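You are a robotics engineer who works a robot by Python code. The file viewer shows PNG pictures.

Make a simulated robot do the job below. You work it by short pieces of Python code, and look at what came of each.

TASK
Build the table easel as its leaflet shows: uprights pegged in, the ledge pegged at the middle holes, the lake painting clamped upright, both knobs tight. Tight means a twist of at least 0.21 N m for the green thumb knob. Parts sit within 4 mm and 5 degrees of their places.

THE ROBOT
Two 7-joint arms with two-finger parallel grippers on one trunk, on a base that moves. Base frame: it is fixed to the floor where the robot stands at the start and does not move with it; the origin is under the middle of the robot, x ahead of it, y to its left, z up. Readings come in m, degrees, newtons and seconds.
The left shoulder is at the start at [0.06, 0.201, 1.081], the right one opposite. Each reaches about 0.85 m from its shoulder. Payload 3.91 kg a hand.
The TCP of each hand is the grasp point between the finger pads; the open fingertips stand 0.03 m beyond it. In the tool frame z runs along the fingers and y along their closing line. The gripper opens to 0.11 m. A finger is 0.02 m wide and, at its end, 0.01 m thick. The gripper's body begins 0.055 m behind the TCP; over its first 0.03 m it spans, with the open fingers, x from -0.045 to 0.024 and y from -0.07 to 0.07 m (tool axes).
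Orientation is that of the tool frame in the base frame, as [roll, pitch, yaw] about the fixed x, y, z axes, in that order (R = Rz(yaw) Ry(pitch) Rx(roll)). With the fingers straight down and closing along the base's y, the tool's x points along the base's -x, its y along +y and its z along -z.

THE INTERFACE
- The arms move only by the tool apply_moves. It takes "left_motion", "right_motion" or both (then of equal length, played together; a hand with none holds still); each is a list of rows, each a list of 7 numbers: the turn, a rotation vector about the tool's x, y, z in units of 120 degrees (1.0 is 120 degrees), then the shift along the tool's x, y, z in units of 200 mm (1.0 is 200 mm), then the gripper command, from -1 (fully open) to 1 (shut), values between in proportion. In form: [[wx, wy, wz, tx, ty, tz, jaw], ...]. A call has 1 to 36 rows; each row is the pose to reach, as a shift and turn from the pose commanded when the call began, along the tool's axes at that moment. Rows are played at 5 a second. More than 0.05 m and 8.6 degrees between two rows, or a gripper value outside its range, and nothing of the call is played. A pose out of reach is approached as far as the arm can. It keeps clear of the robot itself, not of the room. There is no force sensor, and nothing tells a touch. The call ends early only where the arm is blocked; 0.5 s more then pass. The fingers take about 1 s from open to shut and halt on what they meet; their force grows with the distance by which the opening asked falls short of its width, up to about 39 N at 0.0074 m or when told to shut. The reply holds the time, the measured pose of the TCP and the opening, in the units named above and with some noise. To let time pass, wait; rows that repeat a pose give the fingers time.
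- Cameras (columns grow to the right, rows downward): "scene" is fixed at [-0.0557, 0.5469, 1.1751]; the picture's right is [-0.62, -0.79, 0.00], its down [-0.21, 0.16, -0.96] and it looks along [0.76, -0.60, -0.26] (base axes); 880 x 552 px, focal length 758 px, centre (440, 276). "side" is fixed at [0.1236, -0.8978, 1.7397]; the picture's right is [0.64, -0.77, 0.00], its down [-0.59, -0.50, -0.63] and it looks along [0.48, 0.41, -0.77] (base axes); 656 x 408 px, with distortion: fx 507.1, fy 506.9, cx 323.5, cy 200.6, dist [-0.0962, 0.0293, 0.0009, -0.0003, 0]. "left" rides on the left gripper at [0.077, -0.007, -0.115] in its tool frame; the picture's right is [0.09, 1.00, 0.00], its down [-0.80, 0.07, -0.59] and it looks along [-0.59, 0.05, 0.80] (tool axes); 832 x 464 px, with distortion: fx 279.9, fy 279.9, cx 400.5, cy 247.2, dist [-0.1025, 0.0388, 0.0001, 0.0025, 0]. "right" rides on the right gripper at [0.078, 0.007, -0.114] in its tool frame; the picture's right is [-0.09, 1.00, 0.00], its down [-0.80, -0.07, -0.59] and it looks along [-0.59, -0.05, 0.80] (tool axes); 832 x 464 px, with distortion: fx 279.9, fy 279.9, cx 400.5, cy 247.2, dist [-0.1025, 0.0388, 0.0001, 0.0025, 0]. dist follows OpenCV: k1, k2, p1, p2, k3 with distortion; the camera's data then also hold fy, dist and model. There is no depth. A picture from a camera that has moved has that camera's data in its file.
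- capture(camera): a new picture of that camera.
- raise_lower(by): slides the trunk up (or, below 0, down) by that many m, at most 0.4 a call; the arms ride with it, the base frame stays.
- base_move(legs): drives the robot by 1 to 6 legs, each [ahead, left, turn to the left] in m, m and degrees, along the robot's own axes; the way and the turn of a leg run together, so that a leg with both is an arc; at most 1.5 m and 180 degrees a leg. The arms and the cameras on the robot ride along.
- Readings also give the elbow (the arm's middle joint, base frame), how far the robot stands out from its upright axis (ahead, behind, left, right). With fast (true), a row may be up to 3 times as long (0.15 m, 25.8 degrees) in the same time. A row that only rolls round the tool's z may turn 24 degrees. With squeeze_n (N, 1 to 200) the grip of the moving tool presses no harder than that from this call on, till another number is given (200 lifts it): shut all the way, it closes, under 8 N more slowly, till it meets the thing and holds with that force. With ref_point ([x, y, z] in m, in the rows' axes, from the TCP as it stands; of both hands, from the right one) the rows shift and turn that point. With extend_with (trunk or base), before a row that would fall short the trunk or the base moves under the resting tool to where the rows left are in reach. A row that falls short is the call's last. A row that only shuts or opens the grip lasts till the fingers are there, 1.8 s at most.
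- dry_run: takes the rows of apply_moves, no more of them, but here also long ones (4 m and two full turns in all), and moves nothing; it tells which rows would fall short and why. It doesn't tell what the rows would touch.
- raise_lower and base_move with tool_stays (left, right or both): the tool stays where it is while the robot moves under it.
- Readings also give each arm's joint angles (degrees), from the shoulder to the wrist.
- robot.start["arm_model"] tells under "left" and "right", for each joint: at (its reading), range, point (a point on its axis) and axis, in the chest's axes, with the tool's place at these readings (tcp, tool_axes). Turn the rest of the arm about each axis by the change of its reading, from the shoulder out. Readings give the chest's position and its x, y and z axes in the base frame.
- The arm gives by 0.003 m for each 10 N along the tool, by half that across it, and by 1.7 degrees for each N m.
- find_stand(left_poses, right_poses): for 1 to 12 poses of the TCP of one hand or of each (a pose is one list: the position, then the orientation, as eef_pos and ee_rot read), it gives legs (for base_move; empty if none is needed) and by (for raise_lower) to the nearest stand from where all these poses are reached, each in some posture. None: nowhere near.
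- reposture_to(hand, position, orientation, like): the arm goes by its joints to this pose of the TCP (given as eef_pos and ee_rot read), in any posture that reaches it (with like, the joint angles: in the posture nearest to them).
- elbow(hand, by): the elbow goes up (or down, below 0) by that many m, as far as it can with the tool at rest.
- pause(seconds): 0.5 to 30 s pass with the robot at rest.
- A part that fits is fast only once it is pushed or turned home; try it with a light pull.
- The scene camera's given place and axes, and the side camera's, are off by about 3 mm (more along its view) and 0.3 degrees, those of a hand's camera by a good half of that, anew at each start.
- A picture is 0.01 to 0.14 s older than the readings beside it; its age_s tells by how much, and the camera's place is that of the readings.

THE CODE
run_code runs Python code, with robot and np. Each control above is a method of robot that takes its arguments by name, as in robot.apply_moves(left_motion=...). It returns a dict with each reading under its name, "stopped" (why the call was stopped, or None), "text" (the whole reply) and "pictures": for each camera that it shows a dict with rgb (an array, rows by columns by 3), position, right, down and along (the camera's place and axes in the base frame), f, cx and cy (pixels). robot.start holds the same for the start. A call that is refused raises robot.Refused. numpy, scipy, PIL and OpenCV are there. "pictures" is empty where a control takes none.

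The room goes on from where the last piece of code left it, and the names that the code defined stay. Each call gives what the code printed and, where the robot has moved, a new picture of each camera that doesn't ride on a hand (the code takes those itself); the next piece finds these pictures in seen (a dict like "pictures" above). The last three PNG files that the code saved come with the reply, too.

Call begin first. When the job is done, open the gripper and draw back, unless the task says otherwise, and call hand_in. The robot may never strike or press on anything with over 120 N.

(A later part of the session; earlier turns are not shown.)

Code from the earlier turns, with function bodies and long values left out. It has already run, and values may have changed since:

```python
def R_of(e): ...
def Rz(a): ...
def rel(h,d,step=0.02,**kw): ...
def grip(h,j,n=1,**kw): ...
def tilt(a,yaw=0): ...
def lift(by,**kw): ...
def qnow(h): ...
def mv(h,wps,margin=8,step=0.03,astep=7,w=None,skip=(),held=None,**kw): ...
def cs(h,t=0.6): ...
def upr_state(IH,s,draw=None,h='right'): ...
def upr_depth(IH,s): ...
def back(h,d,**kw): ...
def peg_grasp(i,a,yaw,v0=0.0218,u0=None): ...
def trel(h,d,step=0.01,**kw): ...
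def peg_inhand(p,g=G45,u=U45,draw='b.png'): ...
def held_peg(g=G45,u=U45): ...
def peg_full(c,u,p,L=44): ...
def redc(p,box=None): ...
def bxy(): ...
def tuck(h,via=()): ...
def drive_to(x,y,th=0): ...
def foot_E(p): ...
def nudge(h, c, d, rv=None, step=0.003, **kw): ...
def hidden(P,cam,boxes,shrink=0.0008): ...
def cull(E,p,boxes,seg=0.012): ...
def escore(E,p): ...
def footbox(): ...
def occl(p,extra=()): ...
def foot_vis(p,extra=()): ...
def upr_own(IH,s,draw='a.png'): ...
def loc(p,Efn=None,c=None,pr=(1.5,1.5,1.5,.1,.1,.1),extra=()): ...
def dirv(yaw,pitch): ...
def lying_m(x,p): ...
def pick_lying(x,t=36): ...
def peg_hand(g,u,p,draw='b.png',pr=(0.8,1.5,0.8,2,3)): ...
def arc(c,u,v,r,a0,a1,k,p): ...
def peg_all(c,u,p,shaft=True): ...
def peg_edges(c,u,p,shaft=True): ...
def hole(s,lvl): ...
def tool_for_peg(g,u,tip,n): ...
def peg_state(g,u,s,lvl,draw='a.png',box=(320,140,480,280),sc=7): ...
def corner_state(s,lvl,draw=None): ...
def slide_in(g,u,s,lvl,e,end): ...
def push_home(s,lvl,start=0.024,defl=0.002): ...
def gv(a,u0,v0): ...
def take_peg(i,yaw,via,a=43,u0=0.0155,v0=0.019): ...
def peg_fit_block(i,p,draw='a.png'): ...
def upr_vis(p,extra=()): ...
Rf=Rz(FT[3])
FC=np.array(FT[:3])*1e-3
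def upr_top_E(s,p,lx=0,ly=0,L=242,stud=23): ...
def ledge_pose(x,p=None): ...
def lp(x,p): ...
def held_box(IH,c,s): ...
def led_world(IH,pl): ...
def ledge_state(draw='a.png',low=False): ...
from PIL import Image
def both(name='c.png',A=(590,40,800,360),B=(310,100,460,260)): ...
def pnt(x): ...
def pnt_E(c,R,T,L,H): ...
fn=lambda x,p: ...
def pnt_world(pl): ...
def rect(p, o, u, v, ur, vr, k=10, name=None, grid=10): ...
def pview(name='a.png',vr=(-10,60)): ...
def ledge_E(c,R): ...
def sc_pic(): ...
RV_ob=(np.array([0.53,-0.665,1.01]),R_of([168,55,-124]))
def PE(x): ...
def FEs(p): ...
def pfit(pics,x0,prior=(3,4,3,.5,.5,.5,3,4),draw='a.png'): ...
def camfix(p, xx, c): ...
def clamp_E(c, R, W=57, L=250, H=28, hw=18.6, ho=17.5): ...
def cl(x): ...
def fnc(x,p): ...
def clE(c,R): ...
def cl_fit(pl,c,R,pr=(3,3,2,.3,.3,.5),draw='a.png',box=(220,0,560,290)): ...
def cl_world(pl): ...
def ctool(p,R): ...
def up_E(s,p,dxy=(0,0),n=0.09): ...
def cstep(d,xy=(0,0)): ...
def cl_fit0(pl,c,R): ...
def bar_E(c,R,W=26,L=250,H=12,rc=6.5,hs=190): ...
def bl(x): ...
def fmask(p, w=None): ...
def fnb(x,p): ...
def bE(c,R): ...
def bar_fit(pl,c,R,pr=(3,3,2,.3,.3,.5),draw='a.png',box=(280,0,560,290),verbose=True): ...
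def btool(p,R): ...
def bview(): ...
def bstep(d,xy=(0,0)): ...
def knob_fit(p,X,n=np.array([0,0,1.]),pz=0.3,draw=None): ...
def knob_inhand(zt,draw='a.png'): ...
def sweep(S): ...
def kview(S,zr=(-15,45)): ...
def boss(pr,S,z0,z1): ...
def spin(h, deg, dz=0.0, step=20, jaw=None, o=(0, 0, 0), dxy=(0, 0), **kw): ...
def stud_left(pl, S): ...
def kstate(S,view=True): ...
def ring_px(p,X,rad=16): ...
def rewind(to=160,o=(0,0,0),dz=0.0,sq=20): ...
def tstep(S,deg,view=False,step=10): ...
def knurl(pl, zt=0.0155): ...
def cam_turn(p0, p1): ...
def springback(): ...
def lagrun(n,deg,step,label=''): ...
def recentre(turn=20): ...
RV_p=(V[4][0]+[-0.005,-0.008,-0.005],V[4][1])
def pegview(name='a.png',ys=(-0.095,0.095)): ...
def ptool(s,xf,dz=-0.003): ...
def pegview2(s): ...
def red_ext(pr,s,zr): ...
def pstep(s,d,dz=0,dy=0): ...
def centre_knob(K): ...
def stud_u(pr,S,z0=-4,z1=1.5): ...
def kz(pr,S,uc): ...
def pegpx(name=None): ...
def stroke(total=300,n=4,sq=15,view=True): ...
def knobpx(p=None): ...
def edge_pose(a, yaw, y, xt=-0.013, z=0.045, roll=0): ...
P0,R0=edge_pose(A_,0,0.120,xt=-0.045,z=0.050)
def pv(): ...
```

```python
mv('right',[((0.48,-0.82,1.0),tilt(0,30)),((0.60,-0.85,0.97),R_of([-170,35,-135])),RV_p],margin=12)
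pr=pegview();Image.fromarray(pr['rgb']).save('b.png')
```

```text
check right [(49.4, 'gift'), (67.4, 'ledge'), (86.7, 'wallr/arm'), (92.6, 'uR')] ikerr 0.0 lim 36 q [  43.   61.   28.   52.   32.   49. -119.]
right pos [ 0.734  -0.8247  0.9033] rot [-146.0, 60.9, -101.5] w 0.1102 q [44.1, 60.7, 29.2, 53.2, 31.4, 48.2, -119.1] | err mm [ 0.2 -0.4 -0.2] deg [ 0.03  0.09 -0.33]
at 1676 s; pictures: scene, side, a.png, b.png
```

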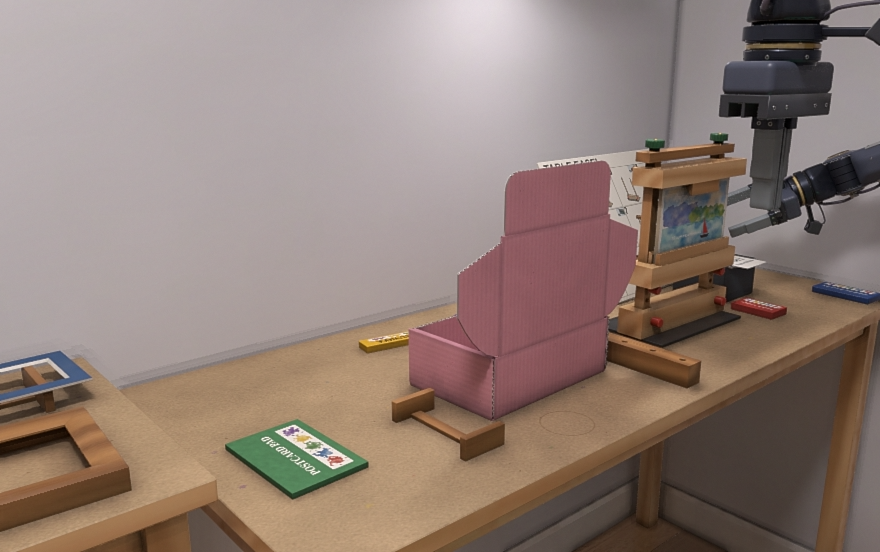

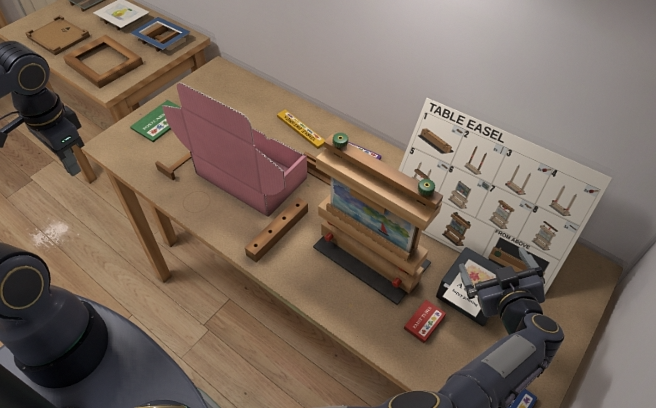

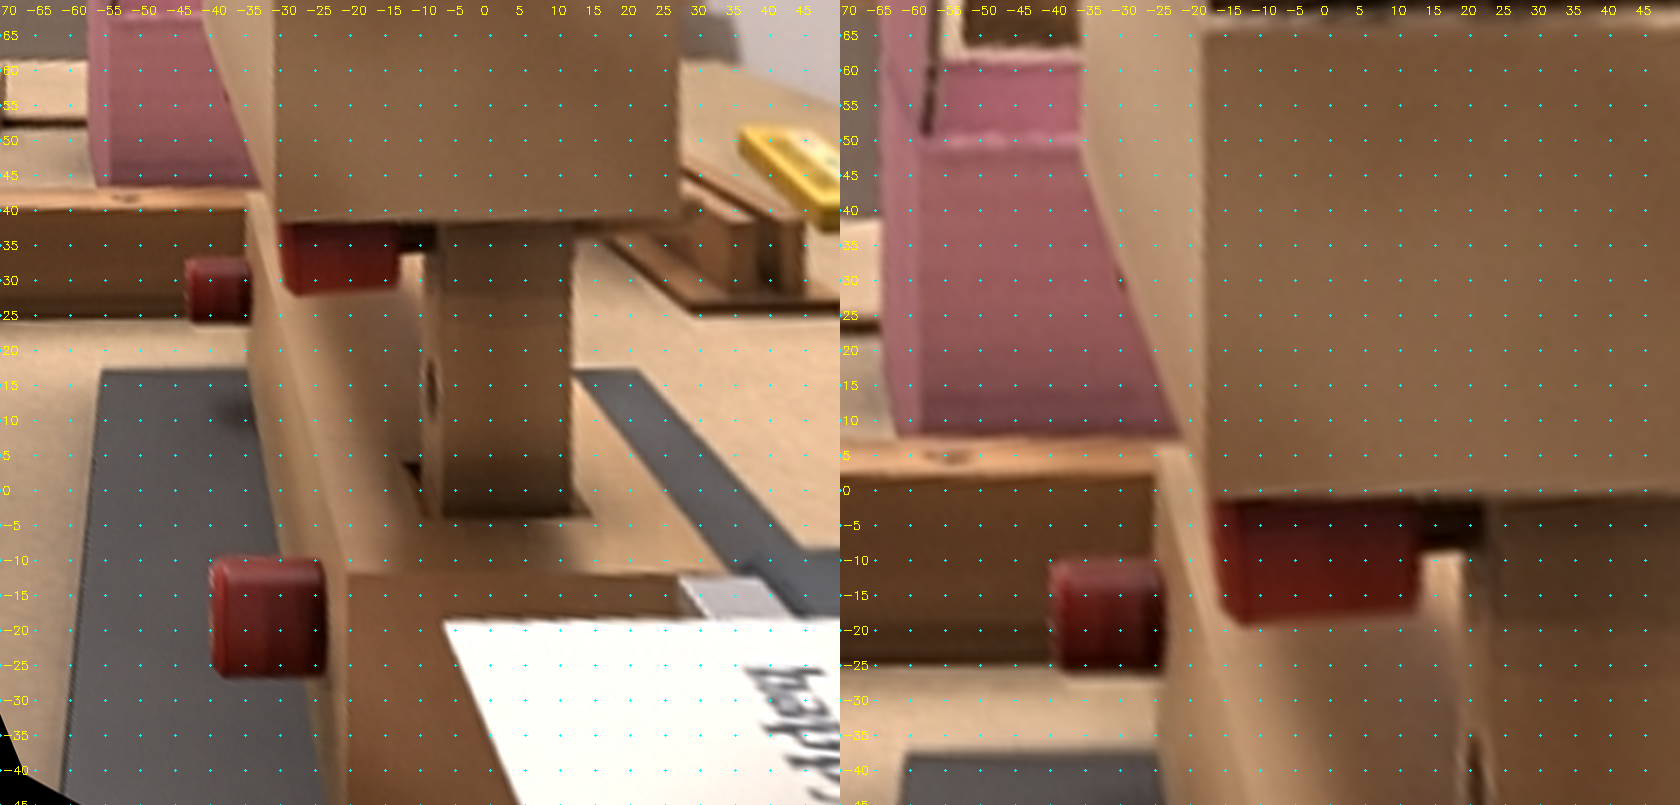

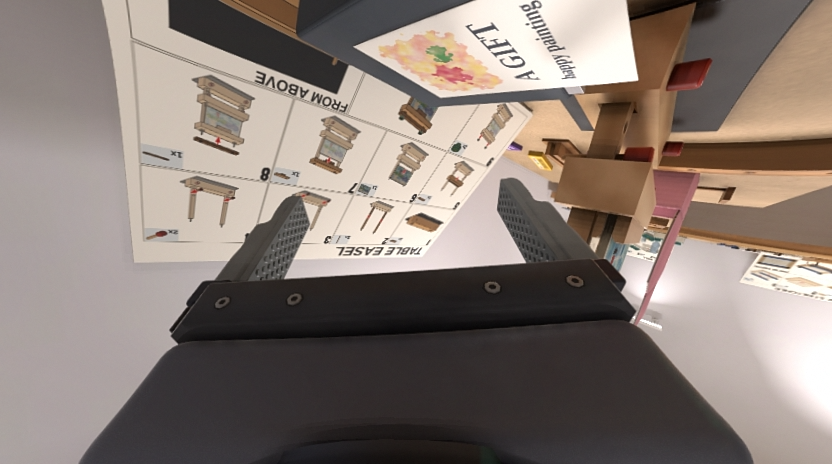

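```python
s=1
mv('left',[((0.45,-0.35,0.99),tilt(20,0)),((0.53,-0.50,0.88),tilt(55,0)),ptool(s,-0.062),ptool(s,-0.040)],skip=('pR1','pL1'),astep=5,margin=2)
pl,pr=pegview2(s)
```

```text
check left [(11.7, 'ledge'), (28.4, 'pL0'), (29.4, 'foot'), (61.1, 'paint')] ikerr 0.0 lim 24 q [ -27.   69.    4.   99. -137.   59.  146.]
left pos [ 0.6152 -0.4741  0.831 ] rot [180.0, 64.0, -179.2] w 0.0006 q [-26.6, 68.8, 4.1, 99.6, -136.8, 59.7, 146.2] | err mm [ 0.7 -0.5 -0.7] deg [0.  0.  0.1]
corner [-38.5  95.8  33. ]
at 1682 s; pictures: scene, side, a.png
```

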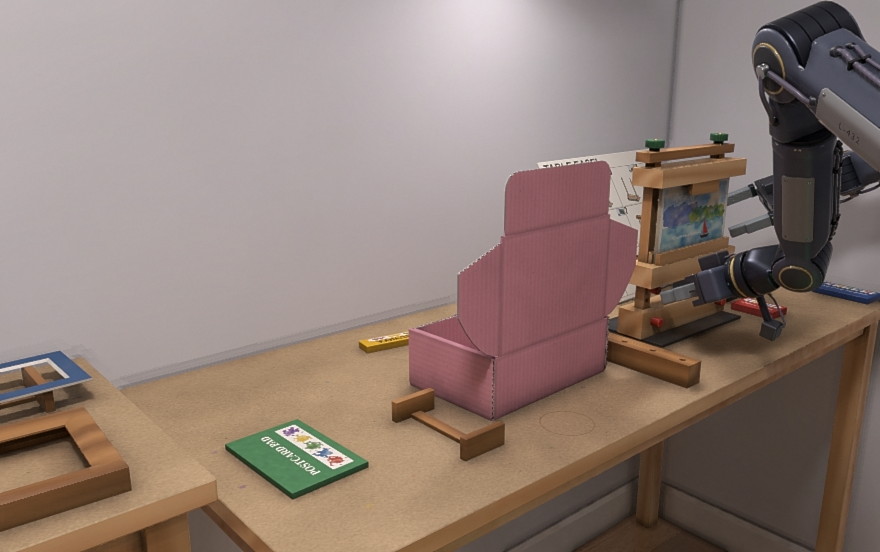

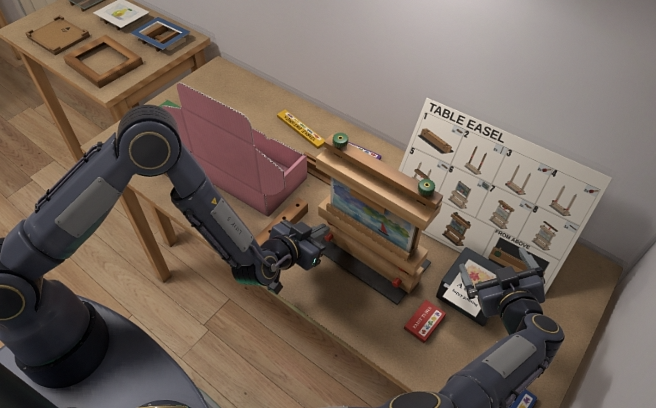

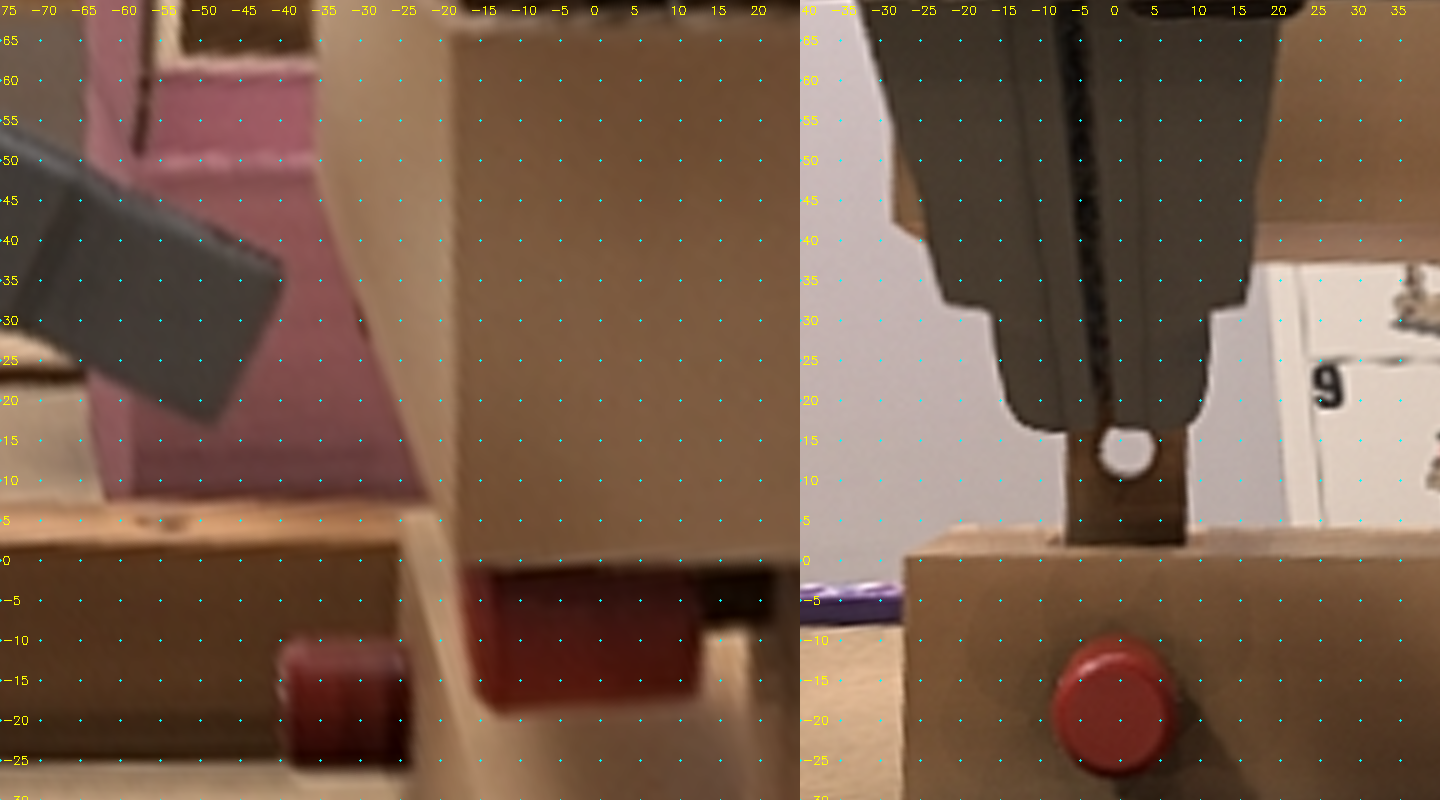

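```python
pstep(s,0.005,0.0005,-0.001)
for i in range(11):
    e,x=pstep(s,0.0014,0.0004 if i<7 else 0)
    if e[0]<-0.003: break
pl,pr=pegview2(s)
```

```text
cmd corner [-35.   94.   35.5] give [0.3 0.5 0.1] at -34.7 red px (np.int64(647), np.int64(656))
cmd corner [-33.6  94.   35.9] give [ 0.3  0.1 -0.7] at -33.3 red px (np.int64(646), np.int64(656))
cmd corner [-32.2  94.   36.3] give [ 0.2 -0.9 -0.8] at -32.0 red px (np.int64(647), np.int64(655))
cmd corner [-30.8  94.   36.7] give [-0.4 -0.   0.1] at -31.2 red px (np.int64(647), np.int64(655))
cmd corner [-29.4  94.   37.1] give [-0.8 -1.4 -0.7] at -30.2 red px (np.int64(646), np.int64(655))
cmd corner [-28.   94.   37.5] give [-1.8 -0.8 -0.7] at -29.8 red px (np.int64(646), np.int64(654))
cmd corner [-26.6  94.   37.9] give [-1.7 -0.7 -0.1] at -28.3 red px (np.int64(645), np.int64(654))
cmd corner [-25.2  94.   38.3] give [-1.6 -1.1 -0.8] at -26.8 red px (np.int64(645), np.int64(653))
cmd corner [-23.8  94.   38.3] give [-2.5 -1.1 -1.2] at -26.3 red px (np.int64(645), np.int64(652))
cmd corner [-22.4  94.   38.3] give [-1.1  0.1  0.1] at -23.5 red px (np.int64(645), np.int64(651))
cmd corner [-21.   94.   38.3] give [-2.2  0.2  0.5] at -23.2 red px (np.int64(645), np.int64(652))
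cmd corner [-19.6  94.   38.3] give [-3.6 -0.8  0. ] at -23.2 red px (np.int64(645), np.int64(652))
corner [-22.8  92.3  38.1]
at 1699 s; pictures: scene, side, a.png
```

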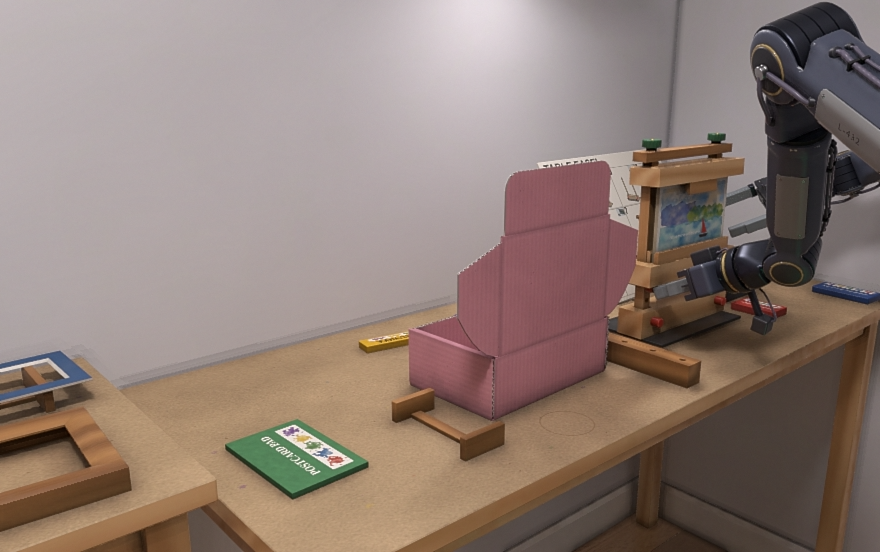

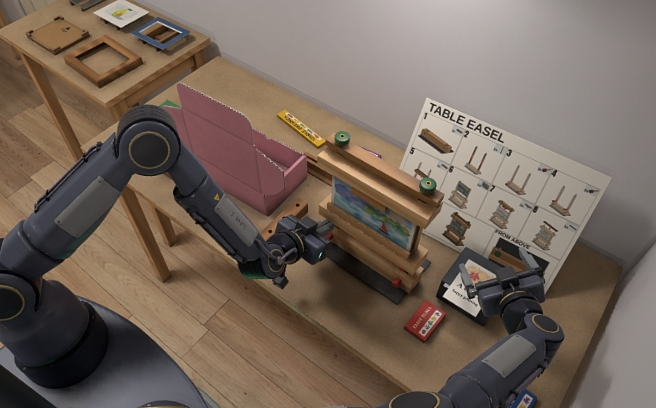

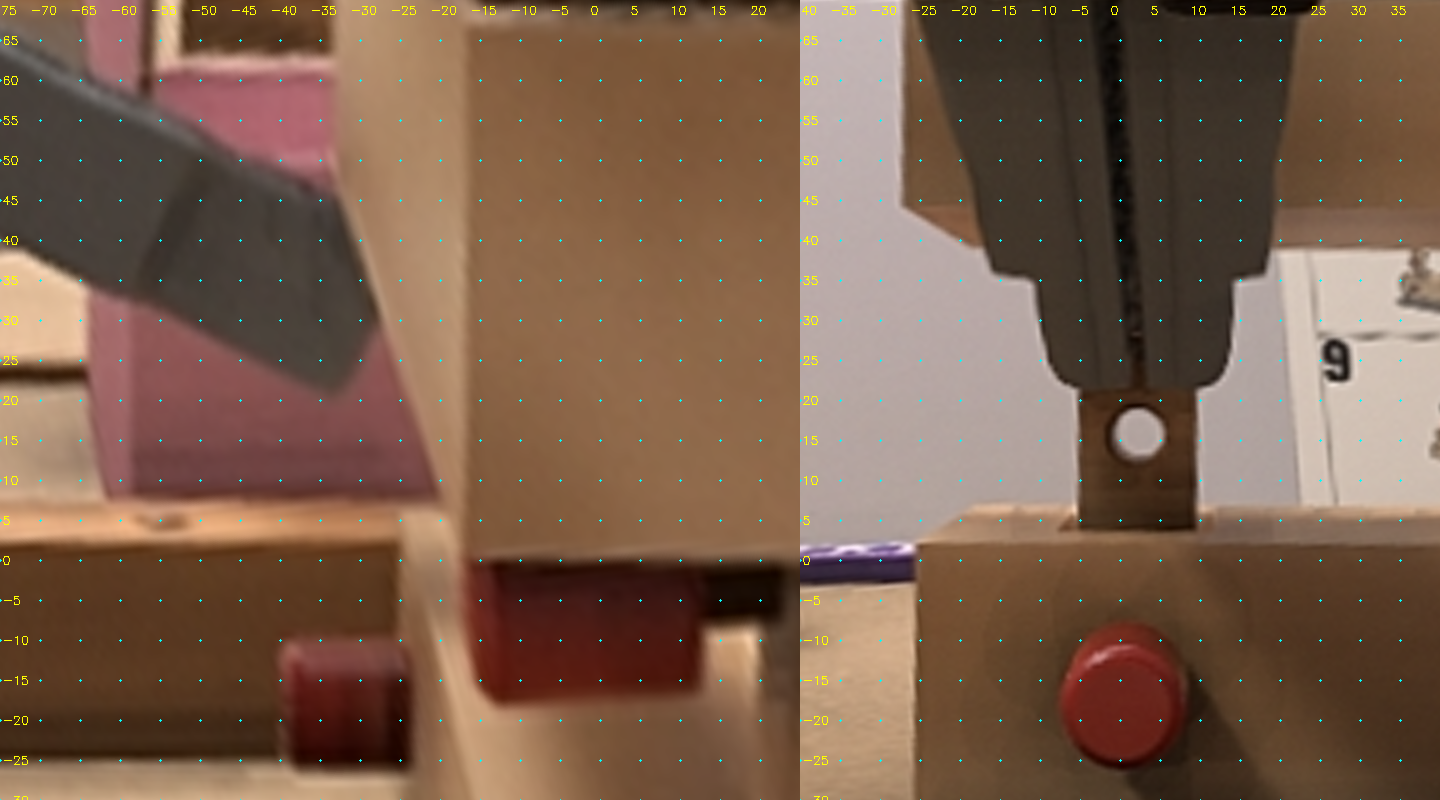

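```python
rel('left',Rf@[-0.006,0,-0.002],0.002,quiet=True);rel('left',Rf@[-0.036,0,-0.001],0.008,quiet=True)
print(pegpx(),knobpx())
s=-1
P,R=ptool(s,-0.062);P2,_=ptool(s,-0.040)
mv('left',[(P,R),(P2,R)],skip=('pR1','pL1'),astep=5,margin=2)
pl,pr=pegview2(s);print(pegpx('b.png'),knobpx())
```

```text
(np.int64(647), np.int64(656)) [654.45, 718.74]
check left [(11.7, 'ledge'), (28.4, 'pR0'), (29.6, 'foot'), (40.9, 'pL0')] ikerr 0.0 lim 25 q [ -41.   87.   12.   63. -115.   60.  123.]
left pos [ 0.6171 -0.6653  0.8298] rot [179.9, 64.0, -179.1] w 0.0006 q [-41.4, 87.1, 11.9, 63.4, -114.8, 60.5, 123.0] | err mm [ 0.3 -1.8 -1.9] deg [0.04 0.   0.29]
corner [-37.8 -94.2  33.4]
(np.int64(647), np.int64(655)) [654.46, 718.71]
at 1705 s; pictures: scene, side, a.png, b.png
```

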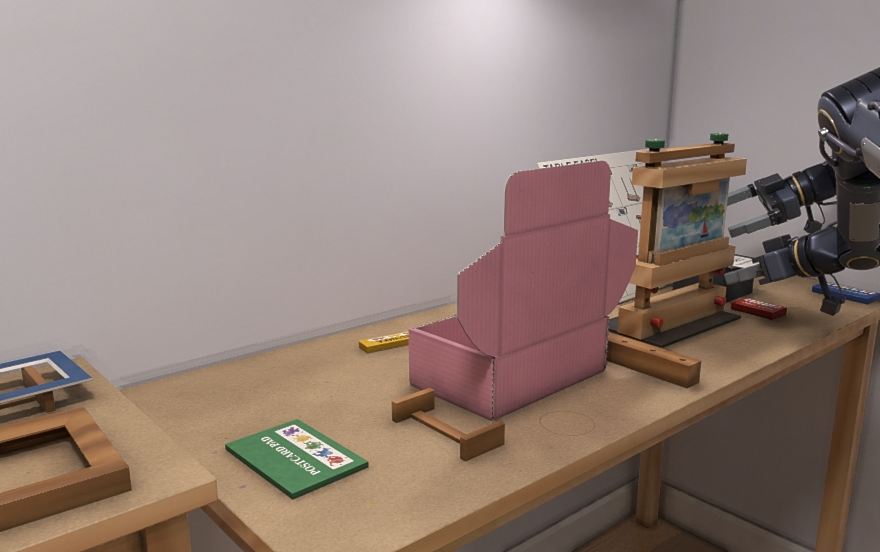

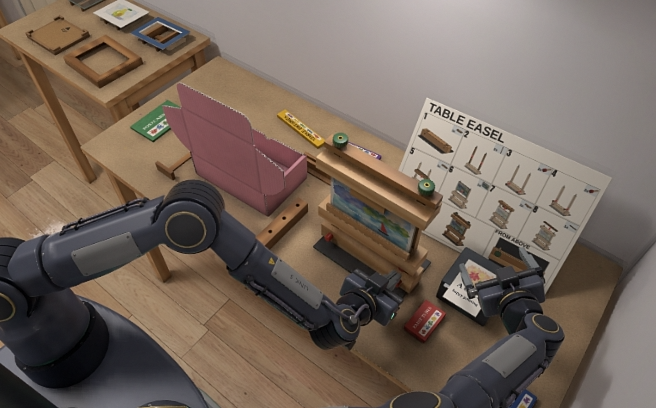

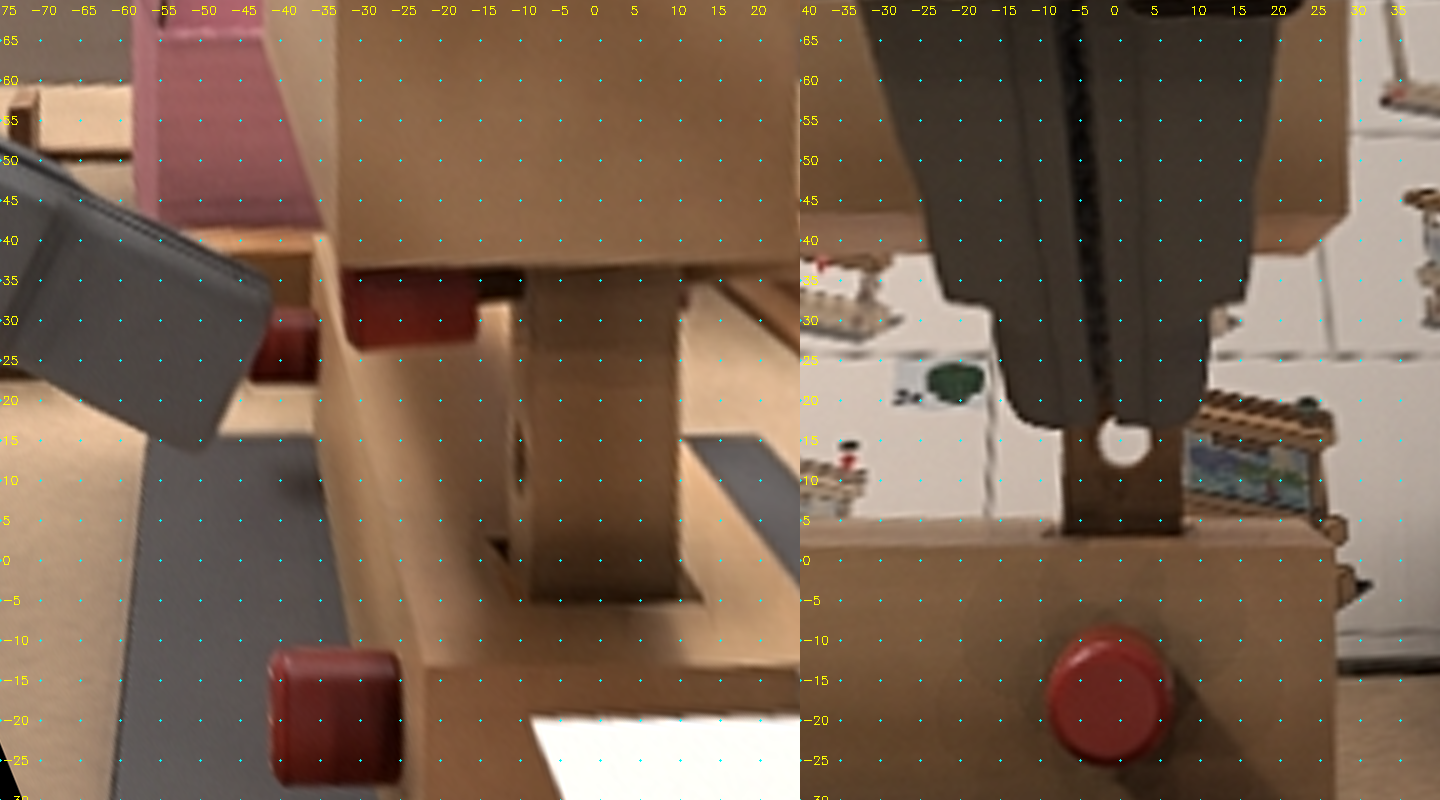

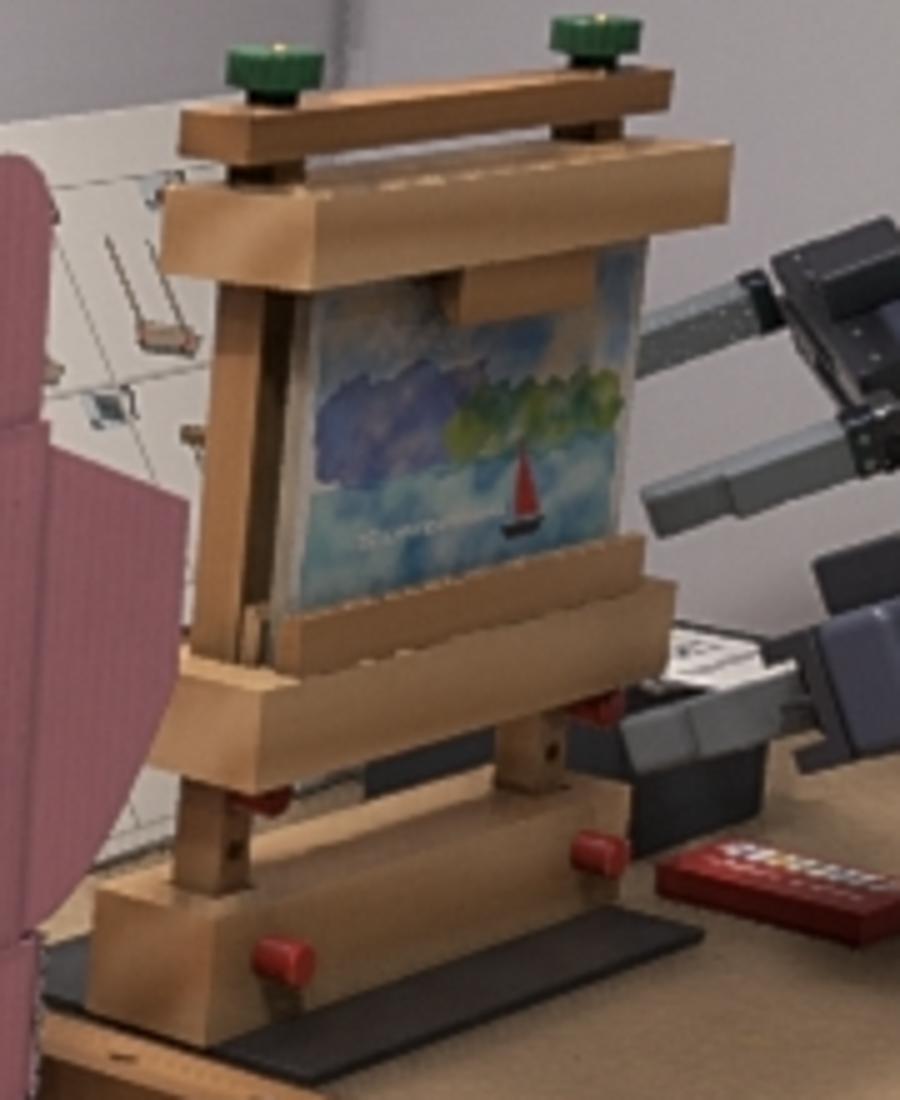

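```python
pstep(s,0.006,0.001,-0.001)
for i in range(12):
    e,x=pstep(s,0.0014,0.0004 if i<6 else 0)
    if e[0]<-0.003: break
pl,pr=pegview2(s)
```

```text
cmd corner [-34. -96.  36.] give [ 1.2 -1.   0.3] at -32.8 red px (np.int64(645), np.int64(657))
cmd corner [-32.6 -96.   36.4] give [ 3.1 -0.4  0.2] at -29.5 red px (np.int64(645), np.int64(657))
cmd corner [-31.2 -96.   36.8] give [ 0.6  0.8 -0.3] at -30.6 red px (np.int64(645), np.int64(657))
cmd corner [-29.8 -96.   37.2] give [0.4 1.  0.3] at -29.4 red px (np.int64(646), np.int64(657))
cmd corner [-28.4 -96.   37.6] give [-0.4  0.4  0.2] at -28.8 red px (np.int64(646), np.int64(656))
cmd corner [-27. -96.  38.] give [-0.6 -0.2 -1.2] at -27.6 red px (np.int64(646), np.int64(657))
cmd corner [-25.6 -96.   38.4] give [1.2 0.3 0.9] at -24.4 red px (np.int64(645), np.int64(657))
cmd corner [-24.2 -96.   38.4] give [-0.4  0.2  0.6] at -24.6 red px (np.int64(645), np.int64(657))
cmd corner [-22.8 -96.   38.4] give [-0.3 -0.5  1. ] at -23.1 red px (np.int64(646), np.int64(657))
cmd corner [-21.4 -96.   38.4] give [-1.3 -0.5  1.2] at -22.7 red px (np.int64(646), np.int64(657))
cmd corner [-20.  -96.   38.4] give [-2.8  0.4  0.8] at -22.8 red px (np.int64(646), np.int64(657))
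cmd corner [-18.6 -96.   38.4] give [-2.7 -0.3  0.8] at -21.3 red px (np.int64(646), np.int64(657))
cmd corner [-17.2 -96.   38.4] give [-3.5 -1.4  0.9] at -20.7 red px (np.int64(646), np.int64(657))
corner [-20.1 -97.1  39.5]
at 1724 s; pictures: scene, side, a.png
```

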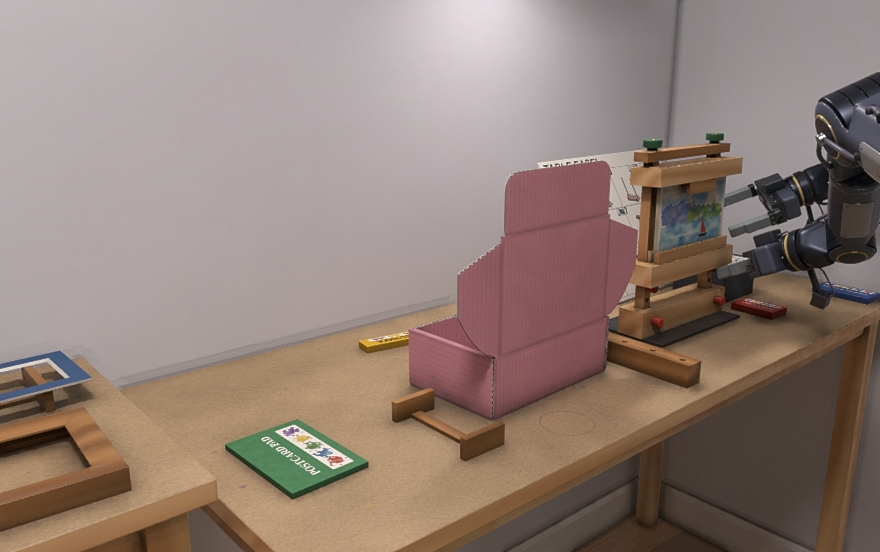

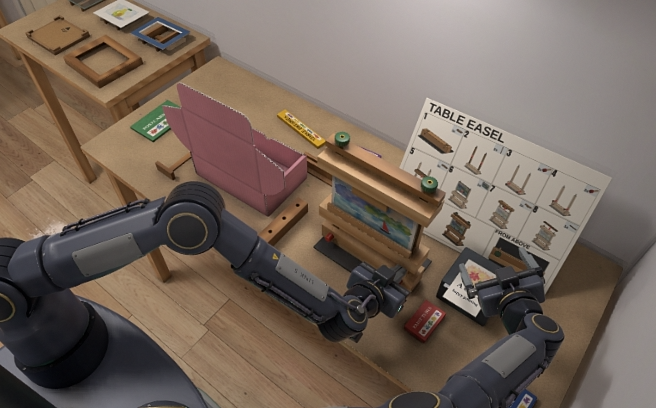

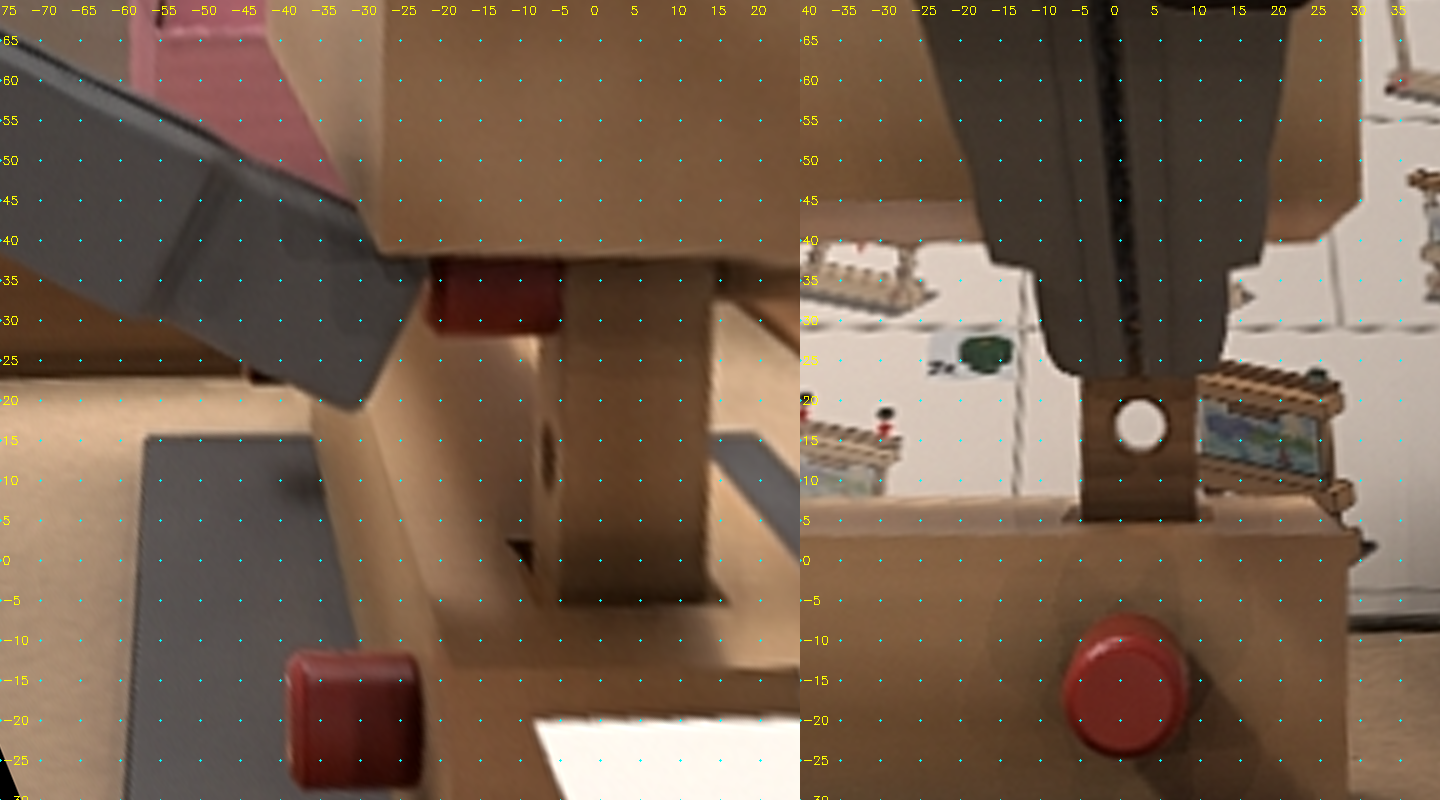

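```python
rel('left',Rf@[-0.008,0,-0.002],0.0015,quiet=True);rel('left',Rf@[-0.036,0,-0.001],0.008,quiet=True)
pl,pr=pegview2(s);print(pegpx('b.png'),knobpx())
```

```text
corner [-60.  -95.8  35.4]
(np.int64(646), np.int64(655)) [654.34, 716.68]
at 1729 s; pictures: scene, side, a.png, b.png
```

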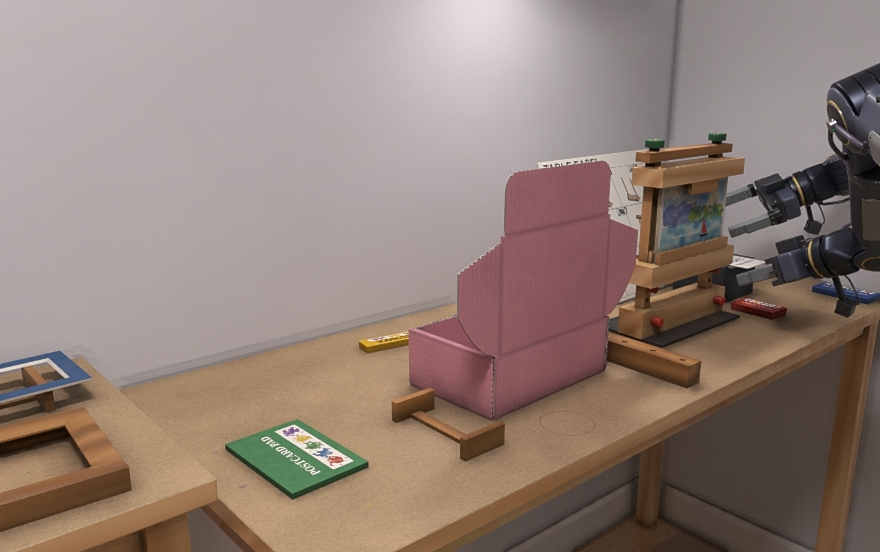

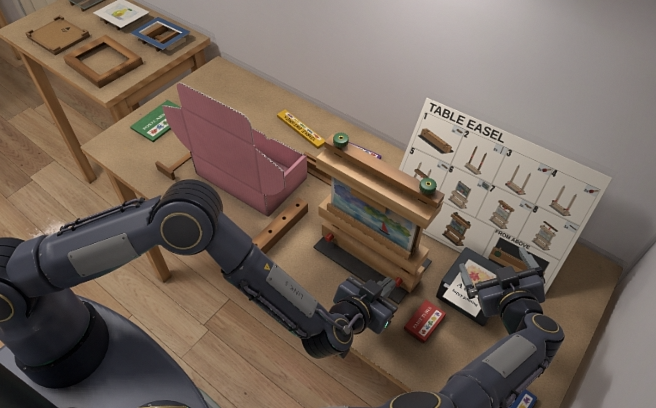

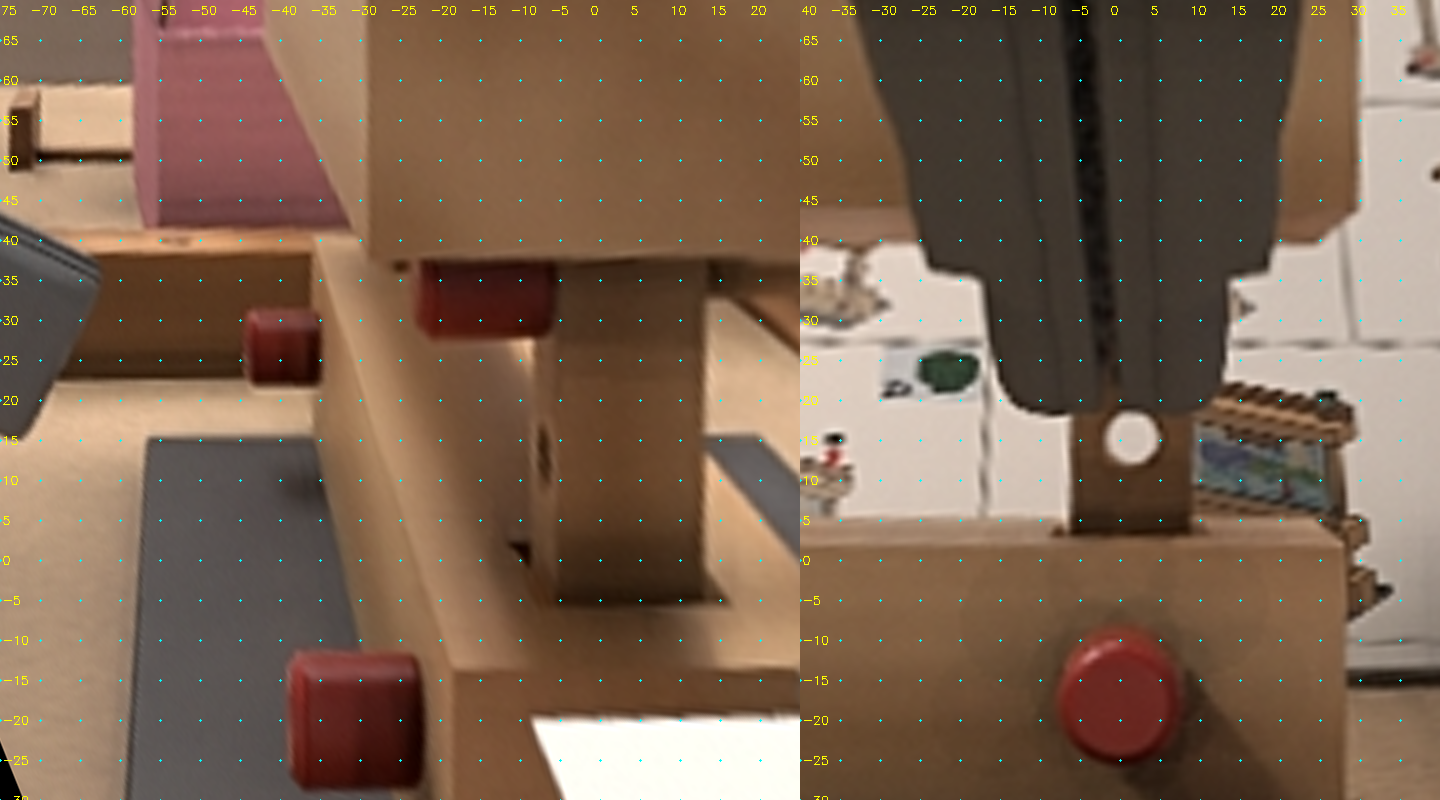

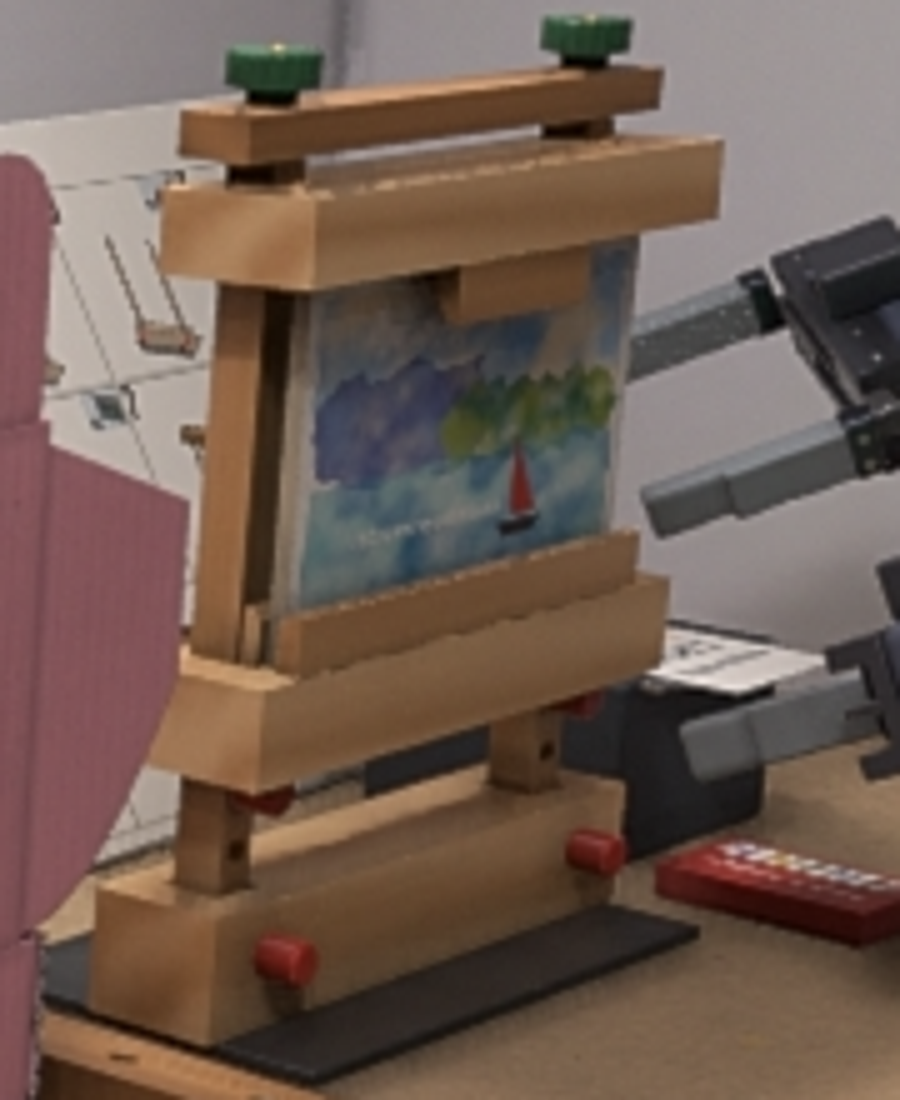

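```python
mv('left',[((0.54,-0.62,0.89),tilt(60,0)),((0.50,-0.568,0.97),tilt(55,0))],astep=5,margin=10)
grip('left',-1,quiet=True)
pF=cs('left');Image.fromarray(pF['rgb'][::-1,::-1]).resize((1664,928),Image.BICUBIC).save('b.png')
print(pF['position'],pF['along'])
Rf2=Rz(1.5);FC2=FC+[0.0013,0,0]
rect(pF,FC2+Rf2@[-0.0226,0,0],-Rf2[:,1],[0,0,1],(-150,150),(-60,290),4,'a.png',grid=10);
```

```text
check left [(35.1, 'ledge'), (44.1, 'pR1'), (52.0, 'pR0'), (60.1, 'paint')] ikerr 0.0 lim 34 q [ -40.   52.   21.  102. -100.   65.  121.]
left pos [ 0.4992 -0.569   0.9717] rot [179.9, 55.2, 179.5] w 0.0006 q [-39.9, 52.0, 21.0, 102.5, -100.5, 65.4, 121.0] | err mm [-0.8 -1.   1.7] deg [ 0.06 -0.2  -0.42]
[ 0.3601 -0.5729  0.9754] [0.9984 0.0541 0.0201]
at 1733 s; pictures: scene, side, b.png, a.png
```

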